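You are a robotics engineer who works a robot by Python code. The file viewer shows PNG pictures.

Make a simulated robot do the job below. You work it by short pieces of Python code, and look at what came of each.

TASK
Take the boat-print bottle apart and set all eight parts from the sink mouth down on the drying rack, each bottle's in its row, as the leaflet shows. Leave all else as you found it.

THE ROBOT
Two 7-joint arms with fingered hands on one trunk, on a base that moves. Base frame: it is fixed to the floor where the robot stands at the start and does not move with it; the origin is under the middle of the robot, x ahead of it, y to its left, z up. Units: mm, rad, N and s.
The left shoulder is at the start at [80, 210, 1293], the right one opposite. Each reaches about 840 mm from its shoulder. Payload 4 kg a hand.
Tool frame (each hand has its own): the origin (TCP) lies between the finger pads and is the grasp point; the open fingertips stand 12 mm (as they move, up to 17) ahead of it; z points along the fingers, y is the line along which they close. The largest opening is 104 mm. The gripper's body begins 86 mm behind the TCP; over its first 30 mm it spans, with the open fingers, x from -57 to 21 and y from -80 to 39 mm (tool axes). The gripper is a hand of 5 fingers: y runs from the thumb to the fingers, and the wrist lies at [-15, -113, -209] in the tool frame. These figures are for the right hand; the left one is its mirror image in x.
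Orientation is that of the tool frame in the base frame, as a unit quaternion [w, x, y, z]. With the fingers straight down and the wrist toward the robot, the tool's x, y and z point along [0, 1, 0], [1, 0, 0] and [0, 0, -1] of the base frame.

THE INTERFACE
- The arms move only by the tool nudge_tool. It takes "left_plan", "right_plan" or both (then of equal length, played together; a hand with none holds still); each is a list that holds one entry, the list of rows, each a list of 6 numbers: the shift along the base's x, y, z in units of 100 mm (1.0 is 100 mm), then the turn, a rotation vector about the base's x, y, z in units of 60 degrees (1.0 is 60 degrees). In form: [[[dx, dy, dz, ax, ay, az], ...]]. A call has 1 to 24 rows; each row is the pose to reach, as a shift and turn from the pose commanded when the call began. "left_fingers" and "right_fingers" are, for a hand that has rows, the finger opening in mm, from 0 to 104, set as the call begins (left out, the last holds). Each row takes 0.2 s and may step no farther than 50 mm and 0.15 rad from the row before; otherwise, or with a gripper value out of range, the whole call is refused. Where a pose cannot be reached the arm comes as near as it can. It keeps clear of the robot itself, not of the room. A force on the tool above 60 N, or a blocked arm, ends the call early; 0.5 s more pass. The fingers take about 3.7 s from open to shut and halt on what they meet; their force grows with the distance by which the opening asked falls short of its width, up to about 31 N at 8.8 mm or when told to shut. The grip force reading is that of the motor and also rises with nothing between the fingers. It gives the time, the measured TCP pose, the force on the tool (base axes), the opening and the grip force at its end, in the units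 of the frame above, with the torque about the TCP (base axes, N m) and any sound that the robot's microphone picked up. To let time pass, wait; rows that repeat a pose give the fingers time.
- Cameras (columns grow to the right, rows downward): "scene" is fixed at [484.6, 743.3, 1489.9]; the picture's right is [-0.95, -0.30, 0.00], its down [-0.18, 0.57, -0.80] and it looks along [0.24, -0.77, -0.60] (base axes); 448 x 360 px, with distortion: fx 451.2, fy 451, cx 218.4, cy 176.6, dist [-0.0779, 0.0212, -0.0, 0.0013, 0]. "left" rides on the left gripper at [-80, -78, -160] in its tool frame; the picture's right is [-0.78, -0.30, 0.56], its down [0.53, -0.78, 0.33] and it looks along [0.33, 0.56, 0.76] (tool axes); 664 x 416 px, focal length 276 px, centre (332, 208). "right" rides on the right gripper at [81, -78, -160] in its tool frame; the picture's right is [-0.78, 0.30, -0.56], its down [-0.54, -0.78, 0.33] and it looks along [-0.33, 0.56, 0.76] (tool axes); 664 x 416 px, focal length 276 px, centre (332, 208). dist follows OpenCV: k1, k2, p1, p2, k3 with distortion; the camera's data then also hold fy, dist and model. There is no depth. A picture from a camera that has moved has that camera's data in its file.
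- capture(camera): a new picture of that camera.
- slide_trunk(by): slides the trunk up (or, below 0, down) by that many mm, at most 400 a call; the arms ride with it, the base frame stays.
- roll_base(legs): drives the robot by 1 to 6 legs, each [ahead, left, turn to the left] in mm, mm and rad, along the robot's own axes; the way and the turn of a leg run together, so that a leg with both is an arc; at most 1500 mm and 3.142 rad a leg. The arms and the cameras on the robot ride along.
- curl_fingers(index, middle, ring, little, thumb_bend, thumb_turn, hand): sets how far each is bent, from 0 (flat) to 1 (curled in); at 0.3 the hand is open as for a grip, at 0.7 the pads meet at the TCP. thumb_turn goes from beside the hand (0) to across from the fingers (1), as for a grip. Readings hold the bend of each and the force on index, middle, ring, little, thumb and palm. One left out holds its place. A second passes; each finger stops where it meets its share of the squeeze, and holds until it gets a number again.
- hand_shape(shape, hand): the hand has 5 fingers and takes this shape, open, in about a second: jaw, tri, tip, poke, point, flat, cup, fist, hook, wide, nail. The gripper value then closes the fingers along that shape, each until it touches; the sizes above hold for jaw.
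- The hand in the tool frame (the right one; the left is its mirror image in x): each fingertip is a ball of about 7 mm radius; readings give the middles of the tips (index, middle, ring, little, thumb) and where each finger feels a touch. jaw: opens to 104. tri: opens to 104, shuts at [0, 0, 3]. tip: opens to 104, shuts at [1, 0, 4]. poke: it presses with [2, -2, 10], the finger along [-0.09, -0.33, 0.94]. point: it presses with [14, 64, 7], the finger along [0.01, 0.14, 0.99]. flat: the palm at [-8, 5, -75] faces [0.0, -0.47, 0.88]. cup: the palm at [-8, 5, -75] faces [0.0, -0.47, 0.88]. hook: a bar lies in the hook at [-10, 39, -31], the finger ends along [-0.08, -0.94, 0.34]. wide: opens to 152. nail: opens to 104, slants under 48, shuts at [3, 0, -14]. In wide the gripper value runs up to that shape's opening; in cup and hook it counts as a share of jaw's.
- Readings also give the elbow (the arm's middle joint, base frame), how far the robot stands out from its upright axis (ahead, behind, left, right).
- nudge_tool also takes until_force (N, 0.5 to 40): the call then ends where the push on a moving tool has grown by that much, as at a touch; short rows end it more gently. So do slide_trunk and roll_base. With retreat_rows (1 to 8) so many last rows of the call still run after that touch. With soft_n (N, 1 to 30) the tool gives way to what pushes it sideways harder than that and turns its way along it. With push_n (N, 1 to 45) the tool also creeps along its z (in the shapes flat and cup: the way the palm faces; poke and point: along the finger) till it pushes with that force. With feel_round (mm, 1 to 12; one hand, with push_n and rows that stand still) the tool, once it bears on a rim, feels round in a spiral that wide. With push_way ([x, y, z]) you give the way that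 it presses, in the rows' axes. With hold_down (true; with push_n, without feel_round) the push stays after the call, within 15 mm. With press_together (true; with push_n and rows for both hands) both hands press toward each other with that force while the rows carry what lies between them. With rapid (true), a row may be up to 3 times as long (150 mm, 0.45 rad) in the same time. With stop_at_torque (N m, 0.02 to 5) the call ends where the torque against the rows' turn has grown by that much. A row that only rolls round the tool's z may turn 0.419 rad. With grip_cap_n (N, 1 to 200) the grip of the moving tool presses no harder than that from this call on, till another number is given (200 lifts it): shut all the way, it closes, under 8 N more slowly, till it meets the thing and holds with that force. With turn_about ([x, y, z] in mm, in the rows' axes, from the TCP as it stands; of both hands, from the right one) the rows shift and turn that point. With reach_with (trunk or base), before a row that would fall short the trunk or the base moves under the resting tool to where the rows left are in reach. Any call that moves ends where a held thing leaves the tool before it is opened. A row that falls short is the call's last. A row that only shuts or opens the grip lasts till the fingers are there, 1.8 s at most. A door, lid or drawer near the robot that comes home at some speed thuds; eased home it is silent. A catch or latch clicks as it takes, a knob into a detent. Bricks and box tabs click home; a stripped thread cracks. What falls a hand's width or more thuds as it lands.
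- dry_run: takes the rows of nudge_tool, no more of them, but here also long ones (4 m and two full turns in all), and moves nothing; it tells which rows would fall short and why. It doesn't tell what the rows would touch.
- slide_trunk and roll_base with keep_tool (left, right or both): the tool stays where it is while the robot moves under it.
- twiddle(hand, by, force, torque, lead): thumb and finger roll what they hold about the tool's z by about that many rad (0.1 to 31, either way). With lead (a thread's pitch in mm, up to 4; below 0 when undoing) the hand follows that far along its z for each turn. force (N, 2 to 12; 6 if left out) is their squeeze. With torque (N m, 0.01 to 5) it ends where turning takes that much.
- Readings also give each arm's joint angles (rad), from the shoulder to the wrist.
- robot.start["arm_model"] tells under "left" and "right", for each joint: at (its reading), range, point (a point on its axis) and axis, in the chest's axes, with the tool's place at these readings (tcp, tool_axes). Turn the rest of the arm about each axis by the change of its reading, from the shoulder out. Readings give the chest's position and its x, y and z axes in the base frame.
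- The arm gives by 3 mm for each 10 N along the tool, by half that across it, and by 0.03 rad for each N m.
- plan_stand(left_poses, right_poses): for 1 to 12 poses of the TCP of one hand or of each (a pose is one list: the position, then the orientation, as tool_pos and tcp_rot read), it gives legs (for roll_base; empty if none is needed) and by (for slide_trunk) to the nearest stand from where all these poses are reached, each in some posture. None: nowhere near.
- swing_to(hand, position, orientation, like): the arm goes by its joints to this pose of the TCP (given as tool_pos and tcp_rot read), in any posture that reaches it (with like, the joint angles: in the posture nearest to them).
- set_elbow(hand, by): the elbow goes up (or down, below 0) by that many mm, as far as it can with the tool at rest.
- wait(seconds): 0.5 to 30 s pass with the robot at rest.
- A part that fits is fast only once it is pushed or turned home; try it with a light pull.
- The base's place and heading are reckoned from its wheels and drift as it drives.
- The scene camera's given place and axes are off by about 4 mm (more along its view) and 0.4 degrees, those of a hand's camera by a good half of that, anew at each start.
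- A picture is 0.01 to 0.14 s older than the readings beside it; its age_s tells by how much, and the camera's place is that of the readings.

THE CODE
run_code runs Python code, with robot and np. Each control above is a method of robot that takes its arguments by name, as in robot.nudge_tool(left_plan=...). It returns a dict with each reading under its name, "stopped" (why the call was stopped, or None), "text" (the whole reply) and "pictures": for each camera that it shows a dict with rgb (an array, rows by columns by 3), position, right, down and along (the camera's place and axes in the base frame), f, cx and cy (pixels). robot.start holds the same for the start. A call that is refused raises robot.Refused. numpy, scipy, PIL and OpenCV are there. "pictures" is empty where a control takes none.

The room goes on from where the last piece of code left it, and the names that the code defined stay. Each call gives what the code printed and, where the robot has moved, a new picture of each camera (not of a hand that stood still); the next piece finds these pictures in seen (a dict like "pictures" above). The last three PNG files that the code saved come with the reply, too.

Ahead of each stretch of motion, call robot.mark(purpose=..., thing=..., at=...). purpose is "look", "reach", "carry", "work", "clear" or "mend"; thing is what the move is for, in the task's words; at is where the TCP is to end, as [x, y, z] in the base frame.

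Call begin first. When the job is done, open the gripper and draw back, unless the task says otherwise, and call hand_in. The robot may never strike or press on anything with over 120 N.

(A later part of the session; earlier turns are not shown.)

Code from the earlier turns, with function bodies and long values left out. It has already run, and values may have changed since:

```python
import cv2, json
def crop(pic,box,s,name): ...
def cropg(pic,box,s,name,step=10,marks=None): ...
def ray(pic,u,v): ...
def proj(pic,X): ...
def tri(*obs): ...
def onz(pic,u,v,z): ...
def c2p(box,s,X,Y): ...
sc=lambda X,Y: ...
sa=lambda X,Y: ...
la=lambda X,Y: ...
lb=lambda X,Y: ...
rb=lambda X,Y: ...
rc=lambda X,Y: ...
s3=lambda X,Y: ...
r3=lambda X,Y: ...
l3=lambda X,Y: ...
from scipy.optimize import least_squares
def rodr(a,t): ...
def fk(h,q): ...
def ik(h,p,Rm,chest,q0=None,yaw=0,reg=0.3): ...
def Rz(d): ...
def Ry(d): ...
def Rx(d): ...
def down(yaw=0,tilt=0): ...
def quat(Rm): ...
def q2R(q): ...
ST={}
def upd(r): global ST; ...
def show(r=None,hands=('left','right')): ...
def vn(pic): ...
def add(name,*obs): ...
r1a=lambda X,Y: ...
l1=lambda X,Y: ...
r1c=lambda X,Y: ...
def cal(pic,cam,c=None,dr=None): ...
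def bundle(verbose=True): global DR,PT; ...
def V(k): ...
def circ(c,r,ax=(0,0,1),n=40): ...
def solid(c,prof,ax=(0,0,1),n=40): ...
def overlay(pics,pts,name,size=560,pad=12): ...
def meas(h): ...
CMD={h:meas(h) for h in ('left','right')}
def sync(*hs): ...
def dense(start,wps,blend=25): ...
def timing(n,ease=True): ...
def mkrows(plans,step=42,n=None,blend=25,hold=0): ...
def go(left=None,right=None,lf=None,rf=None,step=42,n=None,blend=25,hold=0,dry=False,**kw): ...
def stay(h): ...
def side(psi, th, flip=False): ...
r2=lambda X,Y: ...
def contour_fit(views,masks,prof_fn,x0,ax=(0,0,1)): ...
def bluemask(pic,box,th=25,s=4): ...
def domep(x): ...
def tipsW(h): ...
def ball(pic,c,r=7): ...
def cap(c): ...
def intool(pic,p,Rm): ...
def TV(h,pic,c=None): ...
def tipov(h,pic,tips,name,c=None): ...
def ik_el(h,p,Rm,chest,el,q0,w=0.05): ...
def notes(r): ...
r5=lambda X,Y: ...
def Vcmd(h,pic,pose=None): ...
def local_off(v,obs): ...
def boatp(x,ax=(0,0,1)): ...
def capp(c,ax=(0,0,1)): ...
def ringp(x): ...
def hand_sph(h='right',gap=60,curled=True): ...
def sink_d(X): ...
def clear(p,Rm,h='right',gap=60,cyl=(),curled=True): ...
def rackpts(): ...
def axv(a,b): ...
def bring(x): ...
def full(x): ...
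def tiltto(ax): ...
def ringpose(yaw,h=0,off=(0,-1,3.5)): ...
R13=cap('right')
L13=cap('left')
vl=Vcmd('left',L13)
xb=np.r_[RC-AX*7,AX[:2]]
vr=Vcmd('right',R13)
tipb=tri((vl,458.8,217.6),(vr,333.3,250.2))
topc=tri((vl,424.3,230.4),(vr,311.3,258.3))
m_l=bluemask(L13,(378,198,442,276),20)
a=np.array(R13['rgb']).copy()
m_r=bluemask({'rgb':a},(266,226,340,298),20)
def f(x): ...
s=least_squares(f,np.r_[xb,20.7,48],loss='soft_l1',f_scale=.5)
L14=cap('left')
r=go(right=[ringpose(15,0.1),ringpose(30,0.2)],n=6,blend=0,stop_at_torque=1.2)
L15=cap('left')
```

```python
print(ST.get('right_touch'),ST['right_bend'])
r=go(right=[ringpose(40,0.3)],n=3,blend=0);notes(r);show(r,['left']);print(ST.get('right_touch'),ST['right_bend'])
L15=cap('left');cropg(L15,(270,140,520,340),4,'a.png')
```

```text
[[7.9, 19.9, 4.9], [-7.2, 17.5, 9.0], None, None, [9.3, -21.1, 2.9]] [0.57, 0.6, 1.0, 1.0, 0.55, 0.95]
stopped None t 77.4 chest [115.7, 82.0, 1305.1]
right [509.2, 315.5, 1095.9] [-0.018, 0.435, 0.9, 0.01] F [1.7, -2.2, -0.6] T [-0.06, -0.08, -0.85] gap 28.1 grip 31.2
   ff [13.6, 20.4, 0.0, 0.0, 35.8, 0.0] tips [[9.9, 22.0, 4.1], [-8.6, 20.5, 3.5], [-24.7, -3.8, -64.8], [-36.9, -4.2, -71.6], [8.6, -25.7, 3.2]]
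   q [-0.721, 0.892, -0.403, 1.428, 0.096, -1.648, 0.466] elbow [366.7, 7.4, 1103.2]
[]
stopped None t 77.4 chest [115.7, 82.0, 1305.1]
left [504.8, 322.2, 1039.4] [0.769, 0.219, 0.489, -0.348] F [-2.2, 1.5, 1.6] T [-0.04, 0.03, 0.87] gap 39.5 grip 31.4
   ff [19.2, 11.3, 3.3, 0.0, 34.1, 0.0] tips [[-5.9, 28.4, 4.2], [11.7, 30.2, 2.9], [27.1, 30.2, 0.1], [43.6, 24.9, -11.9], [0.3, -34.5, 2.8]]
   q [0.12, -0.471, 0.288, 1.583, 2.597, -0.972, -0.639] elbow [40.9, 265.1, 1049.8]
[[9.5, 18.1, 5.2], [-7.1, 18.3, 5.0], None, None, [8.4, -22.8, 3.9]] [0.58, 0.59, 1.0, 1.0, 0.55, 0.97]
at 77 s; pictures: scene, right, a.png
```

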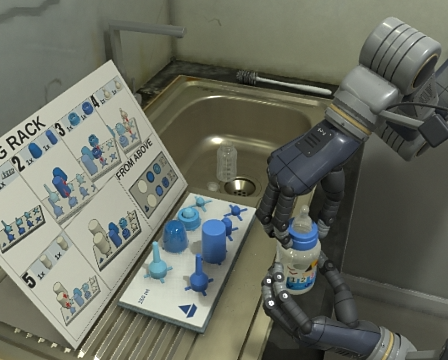

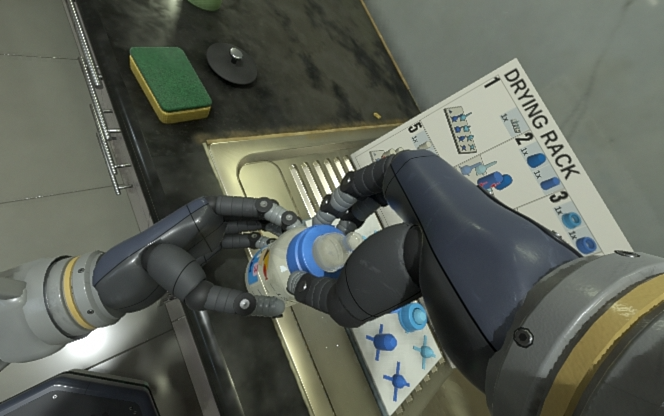

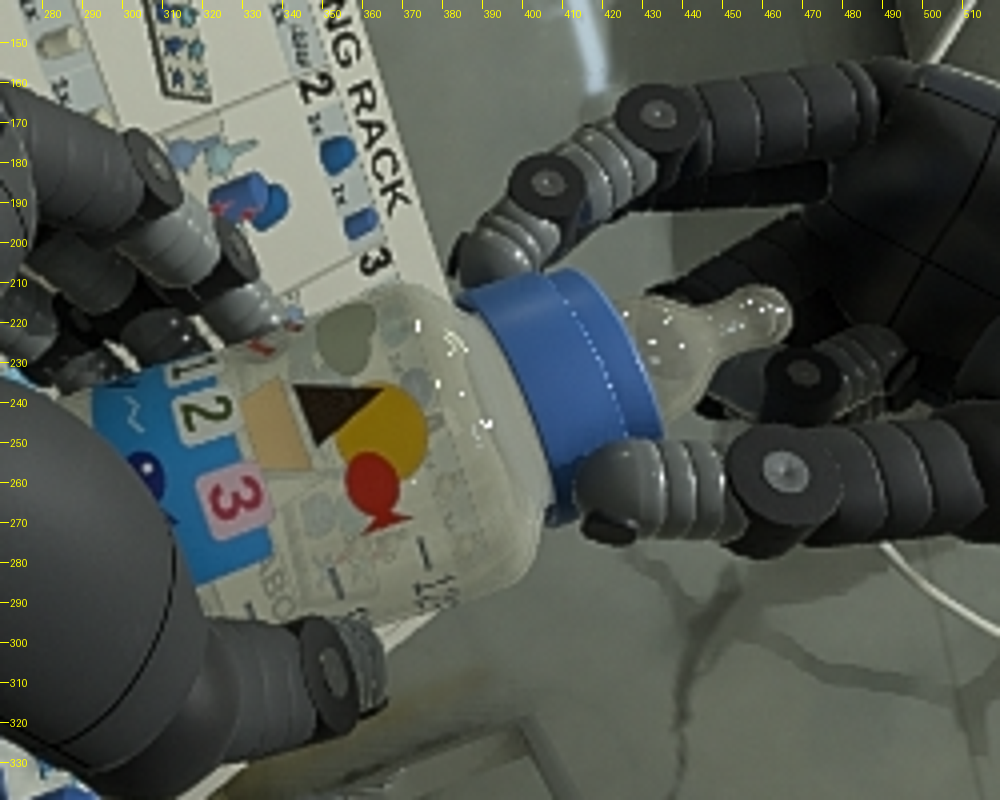

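```python
r=go(right=[ringpose(65,0.5)],n=5,blend=0);notes(r);show(r,['left']);print(ST.get('right_touch'),ST['right_bend'])
L16=cap('left');cropg(L16,(270,140,520,340),4,'a.png')
```

```text
stopped None t 78.6 chest [115.9, 81.9, 1305.1]
right [503.9, 319.0, 1096.8] [-0.022, 0.218, 0.976, 0.015] F [-7.1, 0.5, 0.9] T [0.06, 0.22, -0.3] gap 23.3 grip 31.5
   ff [2.9, 13.2, 13.4, 0.0, 29.8, 0.0] tips [[7.7, 10.1, 0.7], [-7.8, 23.1, 3.6], [-24.5, -4.4, -65.3], [-36.9, -4.2, -71.6], [4.3, -18.6, 1.1]]
   q [-0.63, 0.895, -0.368, 1.401, 0.426, -1.564, 0.002] elbow [377.0, -4.8, 1104.4]
[]
stopped None t 78.6 chest [115.9, 81.9, 1305.1]
left [507.2, 318.8, 1038.7] [0.764, 0.223, 0.491, -0.353] F [8.5, -1.1, 0.7] T [0.0, 0.17, 0.28] gap 39.5 grip 31.0
   ff [18.6, 11.5, 3.3, 0.0, 28.3, 0.0] tips [[-4.9, 29.6, 3.8], [13.6, 29.9, 2.7], [27.2, 29.1, 0.2], [43.6, 24.9, -11.9], [-2.3, -34.0, 3.1]]
   q [0.106, -0.466, 0.297, 1.583, 2.58, -0.967, -0.621] elbow [42.2, 268.8, 1050.1]
[[4.1, 7.9, 1.2], [-9.4, 18.7, 3.9], [-24.1, -0.7, -40.9], None, [0.9, -15.8, 2.0]] [0.7, 0.58, 1.0, 1.0, 0.59, 1.0]
at 79 s; pictures: scene, right, a.png
```

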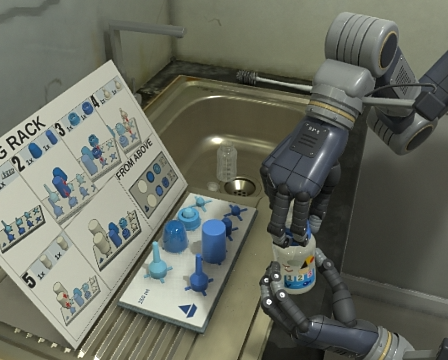

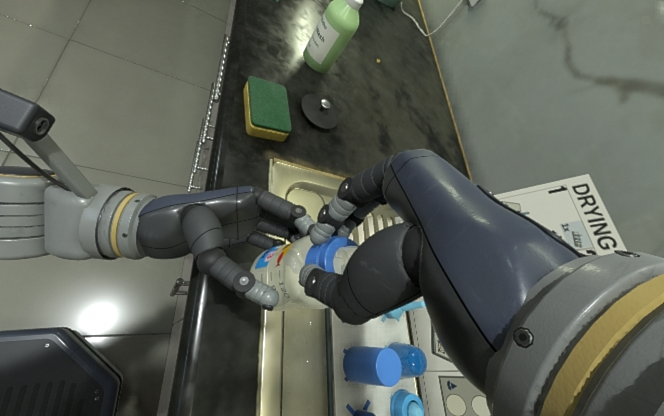

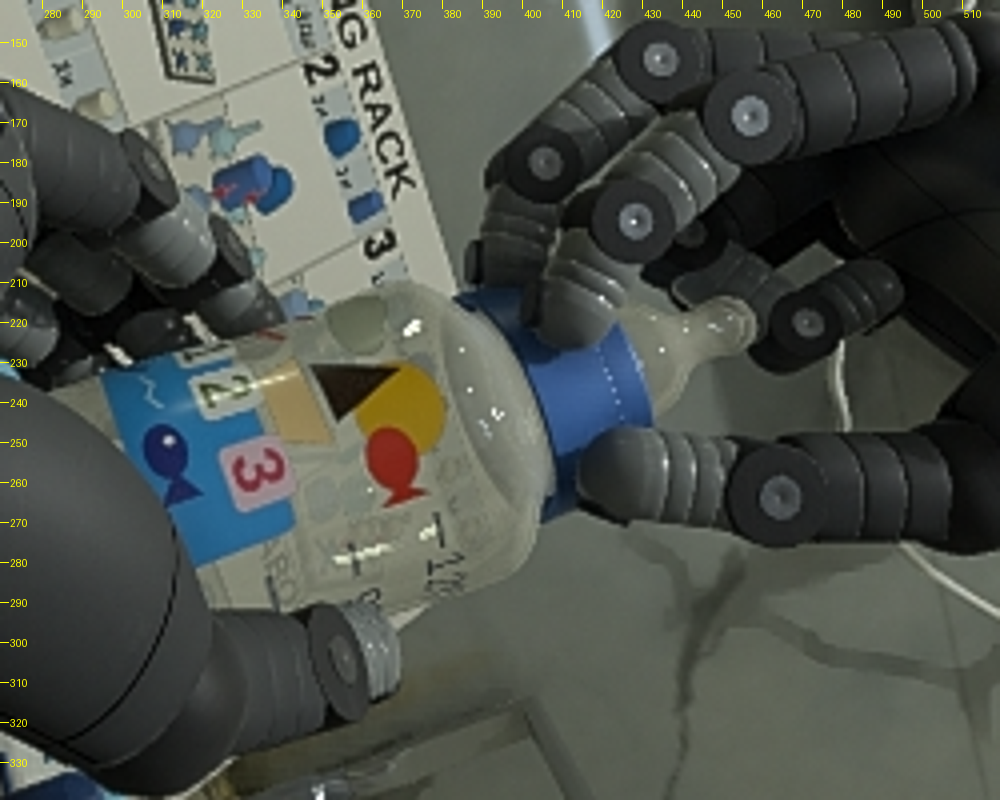

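```python
robot.mark(purpose='mend',thing='grip on the screw ring, which slipped',at=CMD['right'][0].round().tolist())
r=go(right=stay('right'),rf=60,n=1);show(r,['left']);print(r.get('left_touch'),r.get('right_touch'))
L17=cap('left');R17=cap('right');cropg(L17,(270,140,520,340),4,'a.png');cropg(R17,(230,190,400,330),6,'b.png')
```

```text
stopped None t 81.0 chest [115.8, 81.9, 1305.1]
right [502.1, 318.6, 1098.5] [-0.027, 0.216, 0.976, 0.017] F [0.0, -0.7, -0.2] T [-0.02, 0.0, -0.02] gap 60.9 grip 0.0
   ff [0.1, 0.0, 0.0, 0.0, 0.0, 0.0] tips [[8.3, 36.2, 3.0], [-7.8, 37.4, 4.2], [-25.1, -7.0, -56.9], [-36.9, -8.4, -62.7], [-0.1, -39.7, 2.9]]
   q [-0.635, 0.897, -0.363, 1.401, 0.431, -1.567, 0.003] elbow [377.0, -2.5, 1104.5]
stopped None t 81.0 chest [115.8, 81.9, 1305.1]
left [504.9, 320.1, 1040.5] [0.765, 0.224, 0.487, -0.356] F [-0.9, 0.3, 0.0] T [0.01, -0.01, 0.01] gap 39.6 grip 30.6
   ff [17.5, 9.4, 4.4, 0.0, 30.6, 0.0] tips [[-4.9, 29.6, 3.8], [11.1, 30.1, 3.5], [28.4, 29.5, -0.2], [43.6, 24.9, -11.9], [-0.7, -34.0, 2.3]]
   q [0.099, -0.464, 0.311, 1.576, 2.578, -0.986, -0.614] elbow [42.2, 268.8, 1050.1]
[[-4.4, 24.5, 2.9], [10.5, 27.0, 4.5], [26.5, 25.2, -1.2], None, [-0.6, -30.4, 1.8]] None
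at 81 s; pictures: scene, right, a.png, b.png
```

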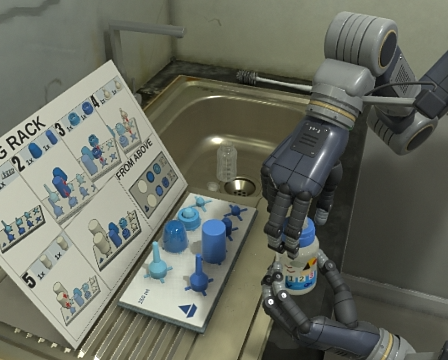

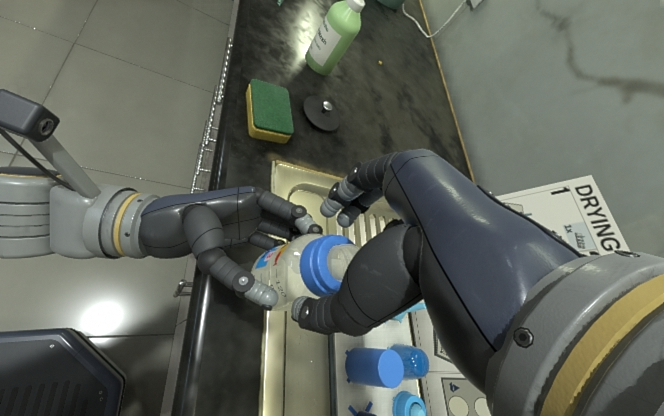

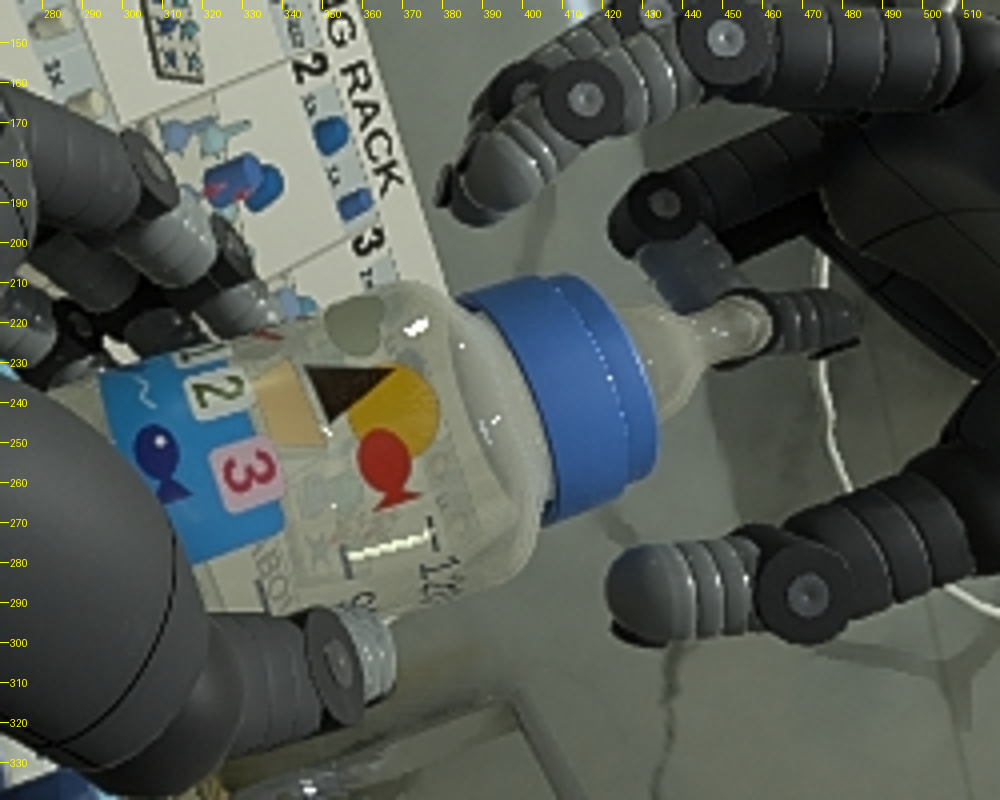

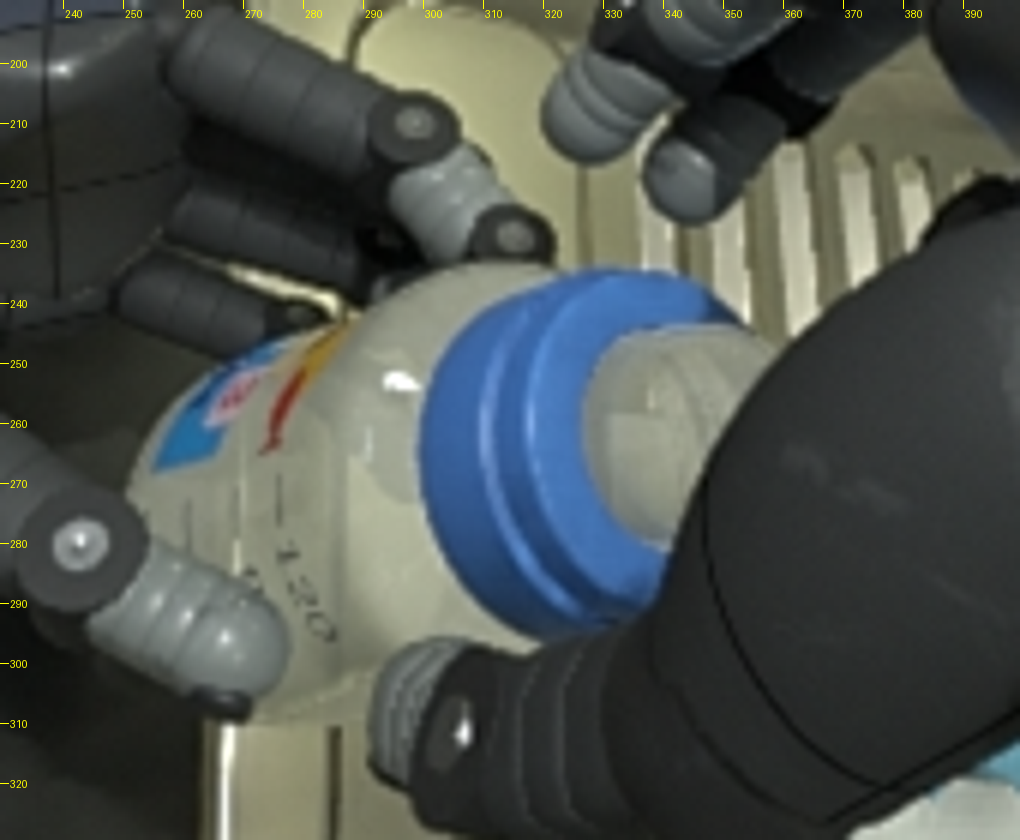

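```python
sync('right')
def hulld(v,pts,uv):
    h=cv2.convexHull(proj(v,pts).astype(np.float32),returnPoints=False)[:,0];H=proj(v,pts)[h];c=H.mean(0)
    E=np.roll(H,-1,0)-H;N=np.c_[E[:,1],-E[:,0]];N/=np.linalg.norm(N,axis=1)[:,None];N*=np.sign(((H-c)*N).sum(1))[:,None]
    return (np.array(uv)@N.T-(H*N).sum(1)).max(1)
RINGP=[(0,21.1),(13.5,21.1),(20,18.7)];BODYP=[(-9,26.5),(-13,28),(-72,28),(-77,25)]
def fitb(items,x0,tips=()):
    def f(x):
        ax=axv(x[3],x[4])
        return np.concatenate([hulld(v,solid(x[:3],pr,ax),uv) for v,pr,uv in items]+[2*(proj(v,x[:3]+ax*48.1)[0]-uv) for v,uv in tips])
    s=least_squares(f,x0,loss='soft_l1',f_scale=.5,x_scale=[1,1,1,.02,.02]);return s.x,np.abs(s.fun).mean()
vl=Vcmd('left',L17);vr=Vcmd('right',R17)
A=lambda pts:[c2p((270,140),4,*p) for p in pts];B=lambda pts:[c2p((230,190),6,*p) for p in pts]
items=[(vl,RINGP,A([(457,296),(535,277),(565,275),(610,310),(645,385),(657,450),(648,478),(620,495),(543,525)])),
 (vl,BODYP,A([(400,281),(360,288),(505,582),(460,602),(110,372)])),
 (vr,RINGP,B([(420,450),(435,365),(480,305),(550,275),(620,268),(700,290),(435,540),(480,605),(540,637),(600,632)])),
 (vr,BODYP,B([(126,495),(160,420),(230,365),(500,262),(430,272),(260,722),(340,715)]))]
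xb,e=fitb(items,[512,310,1084,.1,-.1],[(vl,c2p((270,140),4,740,326))]);print(xb,e)
def full(x): return solid(x[:3],RINGP+BODYP[1:3]+[(48,5)],axv(x[3],x[4]))
overlay([vr,vl],full(xb),'a.png',size=850)
pl,Rl=CMD['left'];print('in left tool',Rl.T@(xb[:3]-pl),Rl.T@axv(*xb[3:5]))
```

```text
[ 508.89   314.131 1082.714    0.084   -0.065] 0.546034738993265
a.png (238, 198, 384, 344) 5.821917808219178
a.png (274, 164, 470, 360) 4.336734693877551
in left tool [-36.2    -0.961  24.618] [-0.857  0.022  0.514]
at 81 s; pictures: a.png
```

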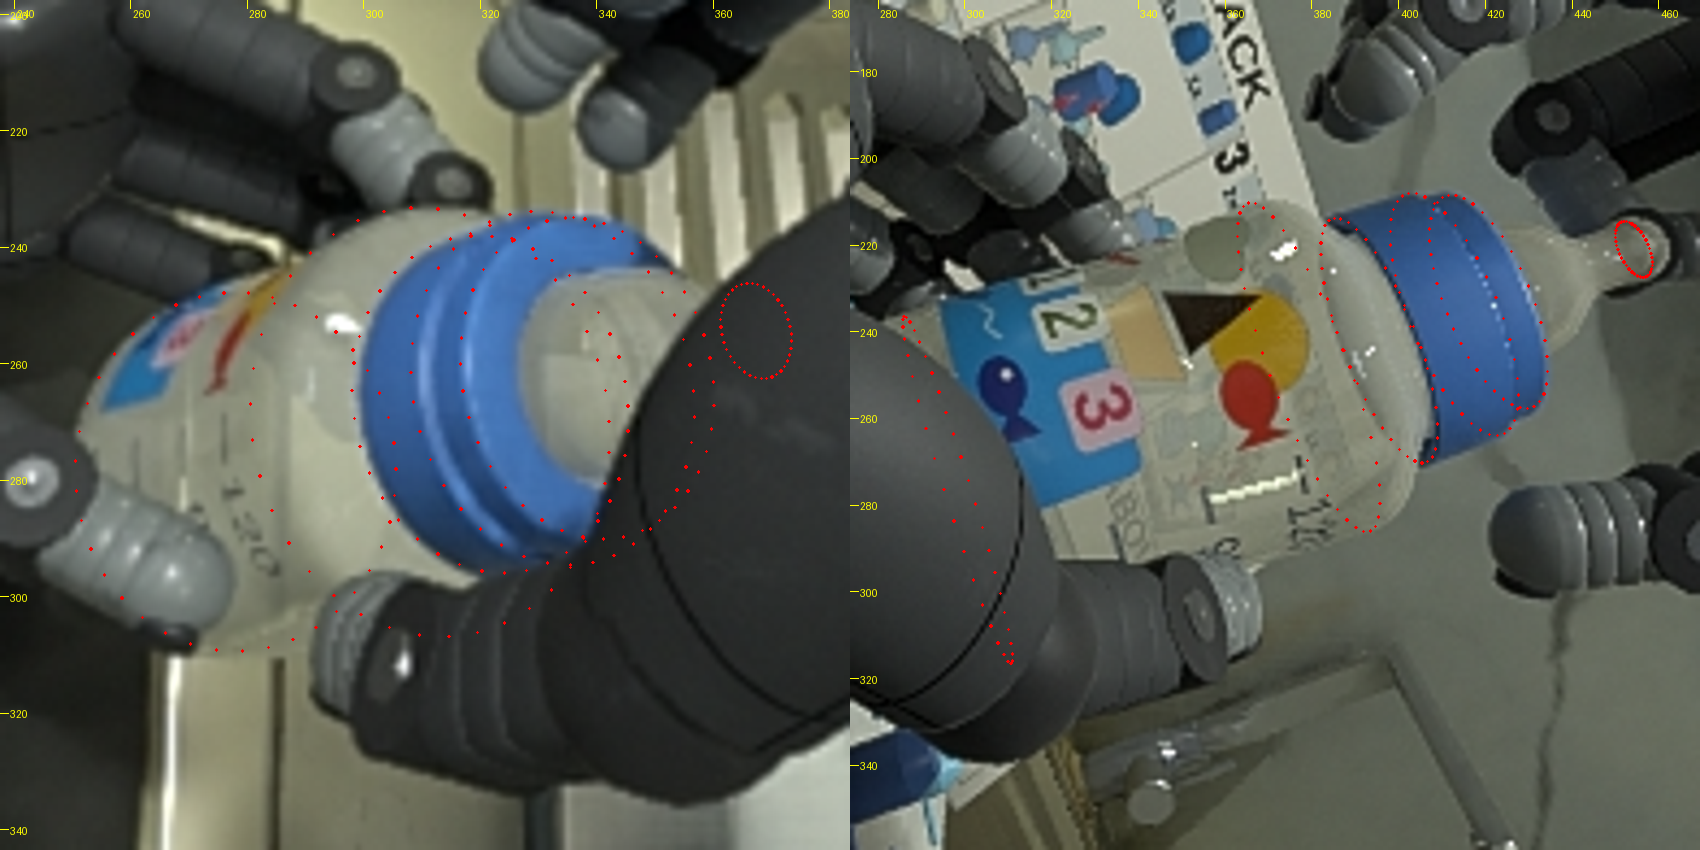

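```python
ax=axv(*xb[3:5]);rc_=xb[:3]+ax*7.3+[0.5,-0.3,0.3]
RCL=Rl.T@(rc_-pl);AXL=Rl.T@ax
Rn=Rz(-20)@tiltto(ax).T@Rl
RC=np.array([505,308,1091.]);AX=np.array([0,0,1.])
def leftpose(Rn): return RC-Rn@RCL,Rn
print(leftpose(Rn)[0],ik('left',*leftpose(Rn),np.array(ST['chest position']),ST['left_joint angles']))
r=go(left=[leftpose(Rn)],right=[ringpose(82,0,(1.5,-1.5,3.5))],n=6);notes(r)
r=go(right=stay('right'),rf=0,n=1,hold=2,grip_cap_n=200);show(r,['left'])
def circle3(T):
    T=np.array(T)[:,:2];A_=2*(T[1:]-T[0]);b=(T[1:]**2).sum(1)-(T[0]**2).sum();return np.linalg.lstsq(A_,b,rcond=None)[0]
def diag():
    T=[t for t in ST.get('right_touch') or [] if t is not None];Rm=meas('right')[1]
    F=Rm.T@(np.array(ST.get('right_mean force') if 'mean force' in ST['text'] else ST['right_ft_force'])-np.array(ST.get('left_mean force') if 'mean force' in ST['text'] else ST['left_ft_force']))/2
    print('touch',T,'F tool',F.round(1),'Tz',ST['right_ft_torque'][2],ST['left_ft_torque'][2])
    if len(T)>=3: c=circle3(T);print('centre',c,'ang',[round(float(np.degrees(np.arctan2(t[0]-c[0],abs(t[1]-c[1]))))) for t in T])
diag()
L18=cap('left');R18=cap('right');cropg(L18,(270,140,520,340),4,'a.png');cropg(R18,(230,190,400,330),6,'b.png')
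```

```text
[ 505.6    311.437 1039.666] (array([-0.031, -0.249,  0.557,  1.367,  2.327, -1.342, -0.27 ]), np.float64(0.0008389798916112915), array([[ 192.3  ,  292.1  , 1375.4  ],
       [ 192.501,  292.096, 1305.4  ],
       [ 170.495,  292.761, 1218.164],
       [ 102.324,  284.305, 1018.639],
       [ 184.707,  333.578,  998.307],
       [ 342.226,  434.231,  916.713],
       [ 397.679,  403.622,  946.373]]))
code7:5: RuntimeWarning: invalid value encountered in divide
  a=np.array(a,float);a/=np.linalg.norm(a);K=np.array([[0,-a[2],a[1]],[a[2],0,-a[0]],[-a[1],a[0],0]])
numpy/linalg/_linalg.py:2431: RuntimeWarning: invalid value encountered in det
  r = _umath_linalg.det(a, signature=signature)
Traceback (most recent call last):
  File "code52", line 8, in <module>
    r=go(left=[leftpose(Rn)],right=[ringpose(82,0,(1.5,-1.5,3.5))],n=6);notes(r)
  File "code12", line 37, in go
    rows,poses=mkrows(plans,step,n,blend,hold);a={h+'_plan':[v] for h,v in rows.items()}
               ~~~~~~^^^^^^^^^^^^^^^^^^^^^^^^^
  File "code12", line 26, in mkrows
    D={h:dense(CMD[h],w,blend) for h,w in plans.items()}
         ~~~~~^^^^^^^^^^^^^^^^
  File "code12", line 10, in dense
    RR=Rot.from_matrix(Rs)
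numpy.linalg.LinAlgError: SVD did not converge
at 81 s; pictures: none, as the robot has not moved
```

```python
def tiltto(ax): 
    c=np.cross([0,0,1],ax);s=np.linalg.norm(c);return np.eye(3) if s<1e-9 else rodr(c,np.arctan2(s,ax[2]))
r=go(left=[leftpose(Rn)],right=[ringpose(82,0,(1.5,-1.5,3.5))],n=6);notes(r)
r=go(right=stay('right'),rf=0,n=1,hold=2,grip_cap_n=200);show(r,['left'])
def circle3(T):
    T=np.array(T)[:,:2];A_=2*(T[1:]-T[0]);b=(T[1:]**2).sum(1)-(T[0]**2).sum();return np.linalg.lstsq(A_,b,rcond=None)[0]
def diag():
    T=[t for t in ST.get('right_touch') or [] if t is not None];Rm=meas('right')[1]
    F=Rm.T@(np.array(ST.get('right_mean force') if 'mean force' in ST['text'] else ST['right_ft_force'])-np.array(ST.get('left_mean force') if 'mean force' in ST['text'] else ST['left_ft_force']))/2
    print('touch',T,'F tool',F.round(1),'Tz',ST['right_ft_torque'][2],ST['left_ft_torque'][2])
    if len(T)>=3: c=circle3(T);print('centre',c,'ang',[round(float(np.degrees(np.arctan2(t[0]-c[0],abs(t[1]-c[1]))))) for t in T])
diag()
L18=cap('left');R18=cap('right');cropg(L18,(270,140,520,340),4,'a.png');cropg(R18,(230,190,400,330),6,'b.png')
```

```text
stopped None t 82.7 chest [116.1, 81.9, 1305.1]
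left [506.3, 310.6, 1040.7] [0.715, 0.291, 0.4, -0.494] F [0.3, 0.3, 1.0] T [0.01, 0.01, -0.02] gap 39.5 grip 31.2
   ff [17.1, 9.9, 4.8, 0.1, 30.9, 0.0] tips [[-5.7, 29.5, 3.7], [11.1, 30.1, 3.5], [28.4, 29.5, -0.2], [43.6, 24.9, -11.9], [-0.1, -34.1, 3.5]]
   q [-0.105, -0.267, 0.607, 1.372, 2.356, -1.333, -0.281] elbow [98.7, 287.6, 1018.0]
right [514.0, 306.5, 1092.3] [0.012, 0.071, 0.997, -0.003] F [0.1, -0.8, -0.4] T [-0.01, 0.0, -0.02] gap 60.3 grip 0.1
   ff [0.1, 0.0, 0.0, 0.1, 0.0, 0.0] tips [[7.5, 37.3, 4.1], [-7.8, 37.4, 4.2], [-24.7, -6.6, -55.2], [-36.0, -8.3, -61.7], [0.1, -38.2, 2.9]]
   q [-0.578, 0.934, -0.377, 1.326, 0.588, -1.581, -0.335] elbow [389.8, -12.2, 1114.5]
[]
stopped None t 85.2 chest [116.1, 82.0, 1305.1]
right [514.1, 306.7, 1092.3] [0.012, 0.07, 0.997, -0.003] F [1.0, 0.4, -0.4] T [0.01, -0.05, 0.02] gap 29.2 grip 30.3
   ff [12.7, 10.7, 0.1, 0.0, 21.1, 0.0] tips [[9.2, 22.7, 4.5], [-8.4, 18.4, 4.2], [-24.6, -6.9, -62.7], [-36.2, -7.0, -68.6], [-0.7, -27.2, 3.4]]
   q [-0.578, 0.935, -0.377, 1.326, 0.588, -1.581, -0.337] elbow [389.8, -12.2, 1114.5]
stopped None t 85.2 chest [116.1, 82.0, 1305.1]
left [506.1, 310.7, 1040.7] [0.715, 0.29, 0.399, -0.495] F [-0.3, 0.2, 0.1] T [-0.03, -0.01, -0.08] gap 39.2 grip 31.0
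   ff [16.9, 9.8, 5.1, 0.1, 31.1, 0.0] tips [[-5.7, 29.5, 3.7], [11.3, 30.9, 4.0], [27.9, 30.1, -0.5], [43.6, 24.9, -11.9], [-0.1, -34.1, 3.5]]
   q [-0.105, -0.265, 0.607, 1.372, 2.356, -1.335, -0.281] elbow [98.7, 287.6, 1018.0]
touch [[8.1, 19.1, 4.5], [-5.2, 13.7, 5.4], [0.7, -23.0, 3.0]] F tool [-0.2  0.3  0. ] Tz 0.02 -0.08
centre [ 9.246 -2.802] ang [-3, -41, -23]
at 85 s; pictures: scene, right, left, a.png, b.png
```

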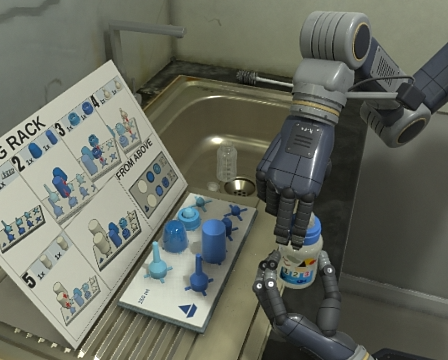

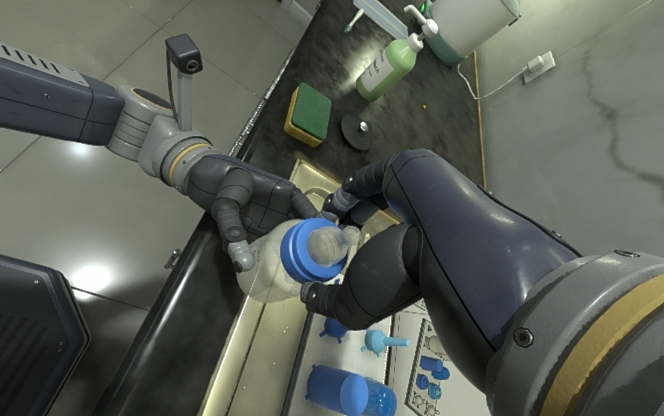

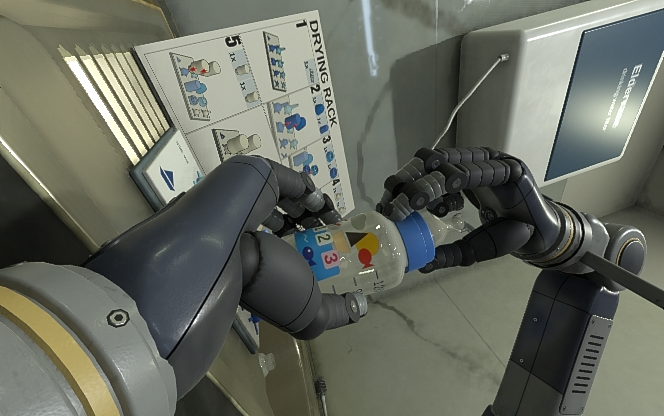

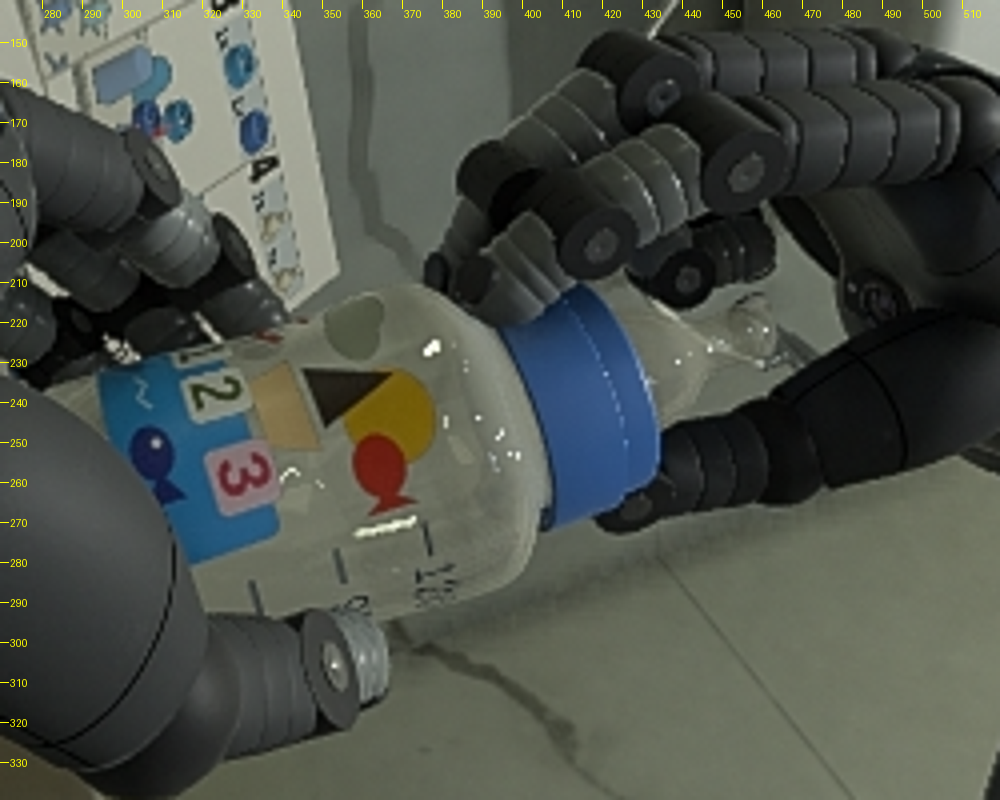

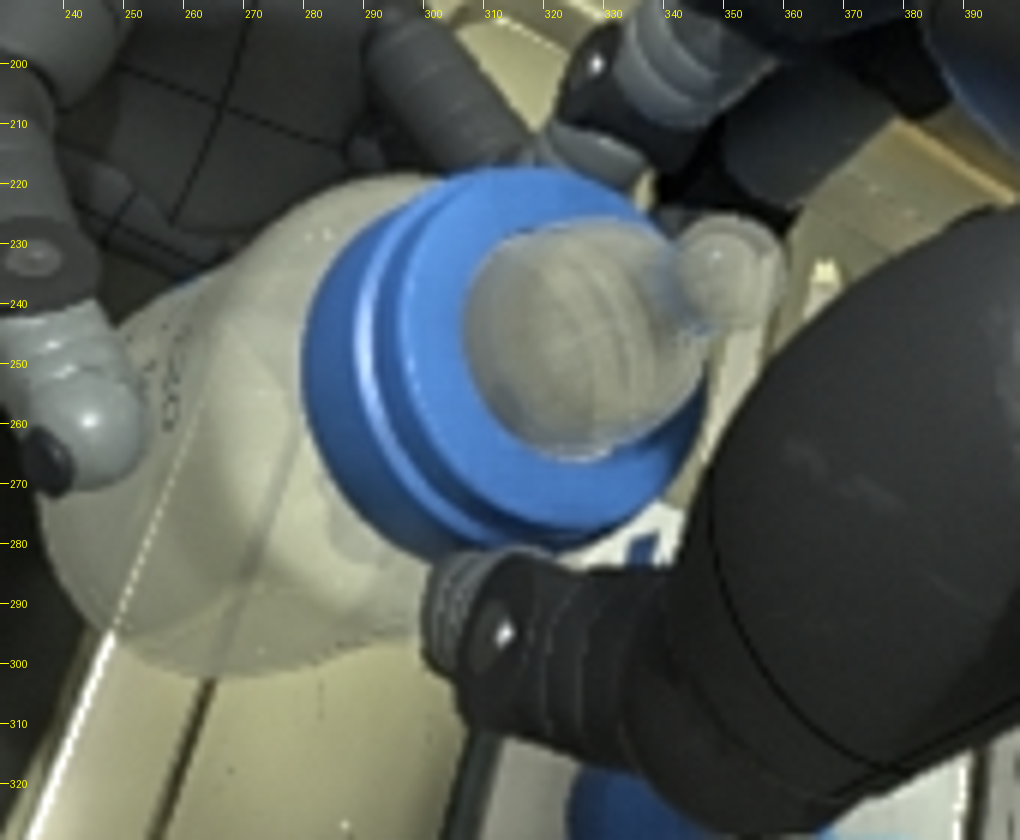

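```python
sync('right');CMD['left']=(np.array([506.1,310.8,1040.4]),meas('left')[1])
p,Rm=CMD['right'];RC=p+Rm@[8.3,-2.5,0.3];print(RC)
go(right=stay('right'),rf=48,n=1)
go(right=[ringpose(82,0,(1.2,-2,3.5))],n=2)
r=go(right=stay('right'),rf=0,n=1,hold=2);show(r,['left']);diag()
```

```text
[ 505.541  305.381 1091.809]
stopped None t 86.7 chest [116.1, 82.0, 1305.1]
right [513.9, 306.6, 1092.1] [0.012, 0.071, 0.997, -0.003] F [0.8, 0.0, -0.7] T [0.02, 0.03, -0.02] gap 48.4 grip 0.0
   ff [0.0, 0.1, 0.0, 0.0, 0.0, 0.0] tips [[8.3, 31.0, 4.3], [-8.7, 31.4, 3.7], [-23.8, -5.4, -57.6], [-36.9, -7.9, -64.1], [0.1, -32.2, 2.5]]
   q [-0.578, 0.934, -0.377, 1.326, 0.588, -1.581, -0.335] elbow [389.8, -12.2, 1114.5]
stopped None t 87.5 chest [116.0, 82.0, 1305.1]
right [505.3, 306.7, 1095.0] [0.0, 0.07, 0.998, 0.0] F [0.3, -0.5, 0.5] T [0.03, 0.0, 0.02] gap 48.4 grip 0.0
   ff [0.1, 0.1, 0.1, 0.1, 0.1, 0.1] tips [[8.3, 31.0, 4.3], [-8.7, 31.4, 3.7], [-25.2, -7.5, -55.6], [-36.3, -8.3, -62.3], [0.1, -32.2, 2.5]]
   q [-0.581, 0.93, -0.368, 1.342, 0.602, -1.595, -0.318] elbow [387.9, -8.2, 1111.1]
stopped None t 89.2 chest [116.1, 82.0, 1305.1]
right [505.6, 306.5, 1094.8] [-0.001, 0.071, 0.998, 0.0] F [1.4, -0.3, -0.7] T [0.0, -0.02, 0.01] gap 32.4 grip 21.2
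   ff [9.8, 10.7, 0.1, 0.1, 21.3, 0.0] tips [[9.6, 23.6, 4.1], [-8.4, 23.7, 4.3], [-24.6, -7.1, -63.7], [-35.9, -7.1, -67.5], [0.0, -26.1, 2.3]]
   q [-0.581, 0.93, -0.368, 1.34, 0.6, -1.595, -0.318] elbow [391.3, -10.2, 1113.9]
stopped None t 89.2 chest [116.1, 82.0, 1305.1]
left [506.3, 311.0, 1040.8] [0.715, 0.291, 0.4, -0.494] F [-0.2, 1.0, -0.2] T [-0.04, 0.01, 0.0] gap 39.2 grip 31.2
   ff [17.1, 9.7, 5.5, 0.0, 30.7, 0.0] tips [[-5.7, 29.5, 3.7], [11.5, 29.2, 3.4], [27.1, 28.4, -0.5], [43.6, 24.9, -11.9], [-1.7, -34.1, 2.9]]
   q [-0.105, -0.267, 0.607, 1.372, 2.356, -1.333, -0.281] elbow [98.7, 287.6, 1018.0]
touch [[8.1, 19.3, 4.0], [-7.1, 20.4, 3.7], [-0.8, -22.4, 2.9]] F tool [-0.1 -0.2  0.1] Tz 0.01 0.0
centre [-0.977 -0.562] ang [25, -16, 0]
at 89 s; pictures: scene, right
```

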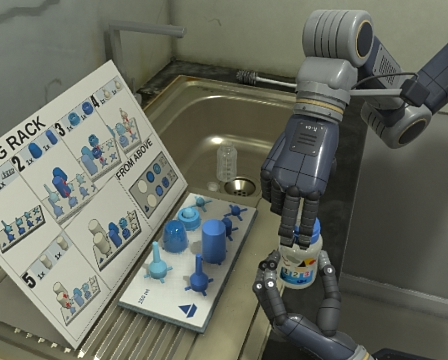

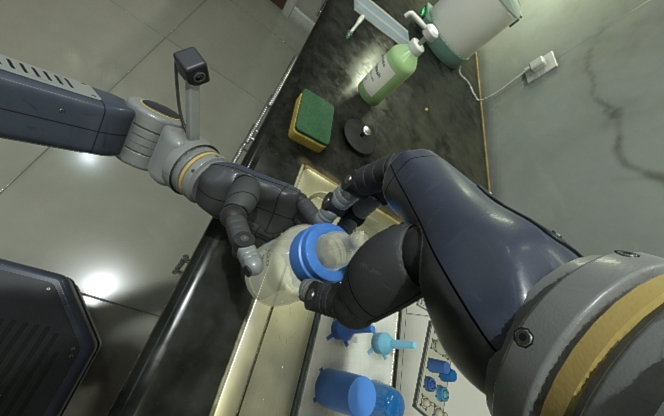

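```python
p,Rm=CMD['right'];RC=p+Rm@[0.6,-1.5,3.5]
robot.mark(purpose='work',thing='unscrew the ring of the boat-print bottle',at=ringpose(150,1)[0].round().tolist())
r=go(right=[ringpose(102,0,(4.2,-1.5,3.5))],n=6,hold=2);show(r,['left']);diag();notes(r)
```

```text
stopped None t 91.3 chest [117.3, 80.7, 1306.7]
right [508.1, 309.0, 1095.5] [0.0, -0.096, 0.995, 0.002] F [-1.3, -2.2, -0.9] T [-0.07, -0.02, -0.57] gap 29.7 grip 31.2
   ff [13.8, 18.9, 0.0, 0.0, 33.3, 0.0] tips [[8.0, 24.3, 3.7], [-10.0, 20.8, 3.9], [-24.7, -4.9, -65.0], [-36.8, -4.7, -70.9], [7.6, -25.6, 3.0]]
   q [-0.565, 1.011, -0.351, 1.166, 0.806, -1.635, -0.675] elbow [402.9, -6.1, 1133.8]
stopped None t 91.3 chest [117.3, 80.7, 1306.7]
left [506.1, 312.0, 1040.2] [0.719, 0.286, 0.403, -0.489] F [0.8, 1.8, 1.8] T [-0.01, 0.05, 0.54] gap 39.2 grip 30.6
   ff [17.5, 10.9, 4.4, 0.0, 31.9, 0.0] tips [[-5.7, 29.5, 3.7], [10.8, 30.7, 4.6], [27.1, 30.7, -0.2], [43.6, 24.9, -11.9], [1.4, -34.7, 3.3]]
   q [-0.098, -0.276, 0.593, 1.377, 2.37, -1.316, -0.295] elbow [94.4, 290.2, 1023.9]
touch [[8.0, 21.3, 4.7], [-7.2, 18.9, 4.7], [7.4, -21.8, 3.2]] F tool [ 1.3 -1.   0.7] Tz -0.57 0.54
centre [ 3.604 -0.193] ang [12, -30, 10]
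[]
at 91 s; pictures: scene, right
```

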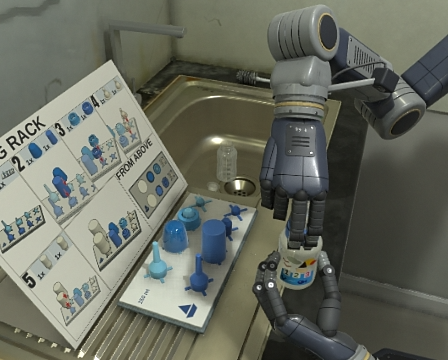

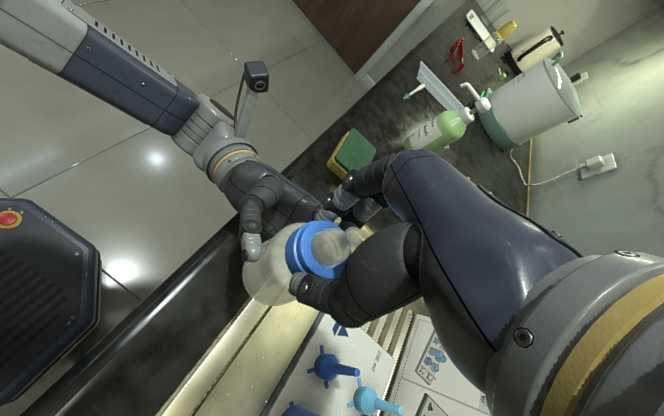

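```python
r=go(right=[ringpose(116,0.1,(5.6,-1.5,3.5))],n=5,hold=2);show(r,['left']);diag();notes(r)
L19=cap('left');cropg(L19,(270,140,520,340),4,'a.png')
```

```text
stopped None t 93.0 chest [117.3, 80.7, 1306.7]
right [508.8, 309.3, 1095.6] [-0.002, -0.214, 0.977, 0.002] F [-2.0, -2.3, 0.7] T [0.02, -0.02, -0.88] gap 29.1 grip 30.9
   ff [13.6, 18.3, 0.0, 0.0, 36.6, 0.1] tips [[8.0, 24.3, 3.7], [-10.0, 20.8, 3.9], [-24.7, -4.9, -65.0], [-36.8, -4.7, -70.9], [10.0, -25.8, 2.9]]
   q [-0.576, 1.091, -0.346, 1.002, 0.922, -1.689, -0.925] elbow [415.7, 4.4, 1154.4]
stopped None t 93.0 chest [117.3, 80.7, 1306.7]
left [506.6, 312.4, 1040.2] [0.723, 0.282, 0.402, -0.486] F [2.5, 2.9, 2.9] T [-0.16, 0.1, 0.88] gap 38.7 grip 31.1
   ff [22.2, 7.8, 3.1, 0.1, 31.4, 0.0] tips [[-7.9, 28.3, 3.1], [11.1, 29.8, 3.9], [26.1, 29.7, 0.2], [43.6, 24.9, -11.9], [1.0, -35.4, 2.2]]
   q [-0.091, -0.281, 0.578, 1.379, 2.388, -1.304, -0.305] elbow [95.4, 286.3, 1023.4]
touch [[8.0, 20.3, 3.6], [-7.9, 16.8, 3.8], [8.7, -22.3, 2.8]] F tool [ 2.6 -0.9  0.9] Tz -0.88 0.88
centre [ 4.368 -1.065] ang [10, -34, 12]
[]
at 93 s; pictures: scene, right, a.png
```

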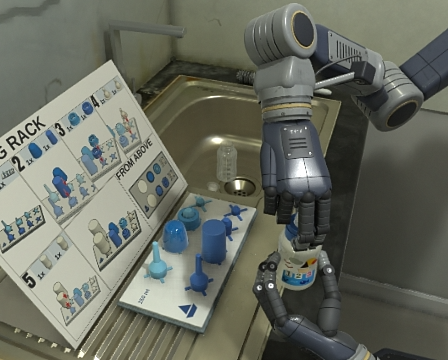

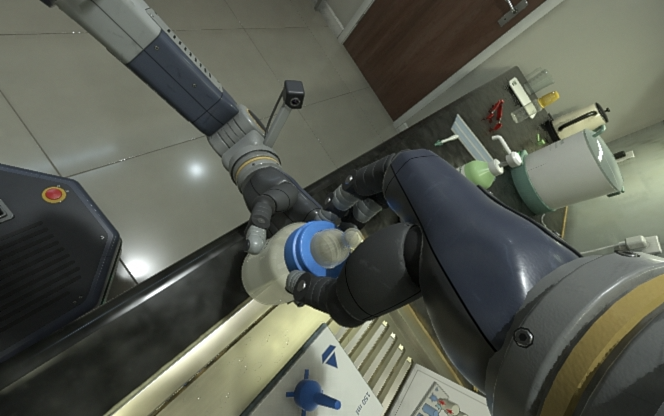

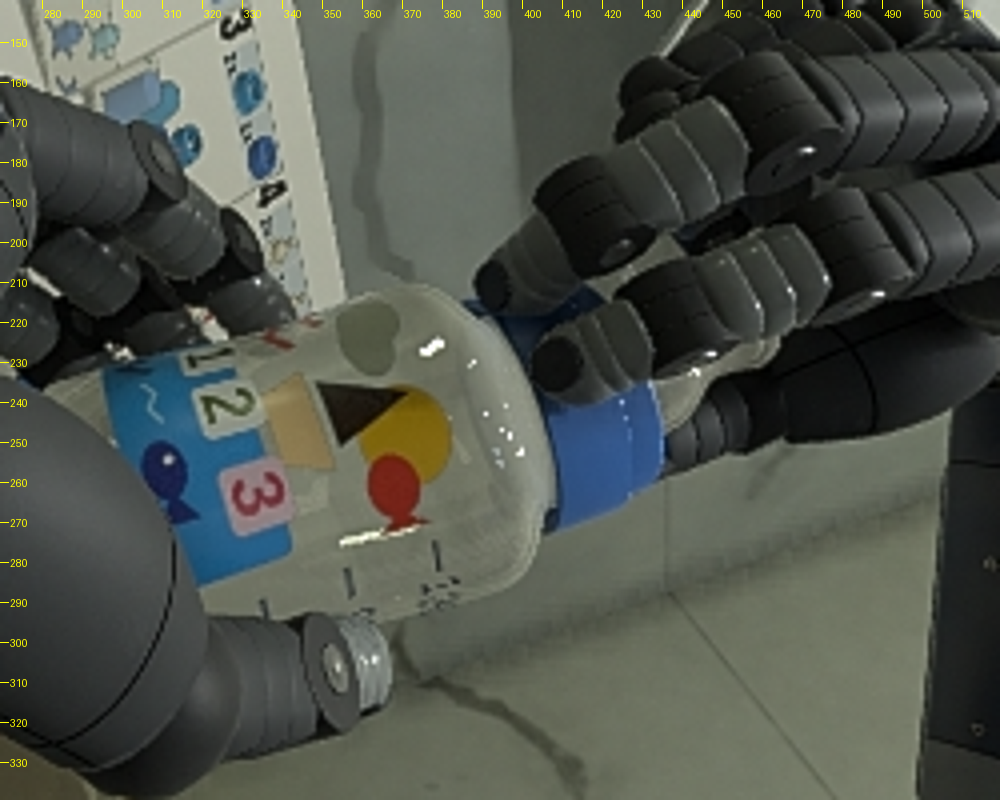

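```python
r=go(right=[ringpose(126,0.2,(6.0,-1.5,3.5))],n=4,hold=1);show(r,['left']);diag();notes(r);print(ST.get('left_touch'))
L20=cap('left');cropg(L20,(270,140,520,340),4,'a.png')
```

```text
stopped None t 94.1 chest [117.3, 80.8, 1306.7]
right [508.8, 309.8, 1095.2] [-0.004, -0.293, 0.956, 0.003] F [-1.7, 0.3, 0.3] T [0.07, -0.02, -1.0] gap 28.4 grip 30.7
   ff [15.8, 19.3, 0.1, 0.0, 37.7, 0.1] tips [[10.1, 23.8, 4.1], [-10.3, 20.1, 3.8], [-24.7, -4.9, -65.0], [-36.8, -4.7, -70.9], [12.2, -24.9, 3.4]]
   q [-0.592, 1.152, -0.347, 0.876, 0.981, -1.735, -1.1] elbow [422.2, 11.0, 1168.9]
stopped None t 94.1 chest [117.3, 80.8, 1306.7]
left [506.3, 312.4, 1040.3] [0.724, 0.281, 0.402, -0.485] F [1.5, 0.5, 2.0] T [-0.12, 0.06, 0.99] gap 38.7 grip 31.0
   ff [22.2, 7.8, 3.0, 0.0, 32.7, 0.1] tips [[-7.1, 28.1, 2.9], [12.5, 29.3, 3.9], [26.1, 29.7, 0.2], [43.6, 24.9, -11.9], [1.0, -35.4, 2.2]]
   q [-0.091, -0.281, 0.576, 1.381, 2.389, -1.306, -0.309] elbow [95.8, 288.1, 1021.4]
touch [[9.3, 20.1, 3.6], [-7.6, 17.4, 4.4], [10.6, -20.5, 3.1]] F tool [1.4 0.8 0.9] Tz -1.0 0.99
centre [ 3.908 -0.393] ang [15, -33, 18]
[]
[[-6.0, 25.2, 4.0], [11.1, 25.4, 3.7], [27.1, 24.0, -1.3], None, [0.3, -31.4, 1.8]]
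at 94 s; pictures: scene, right, a.png
```

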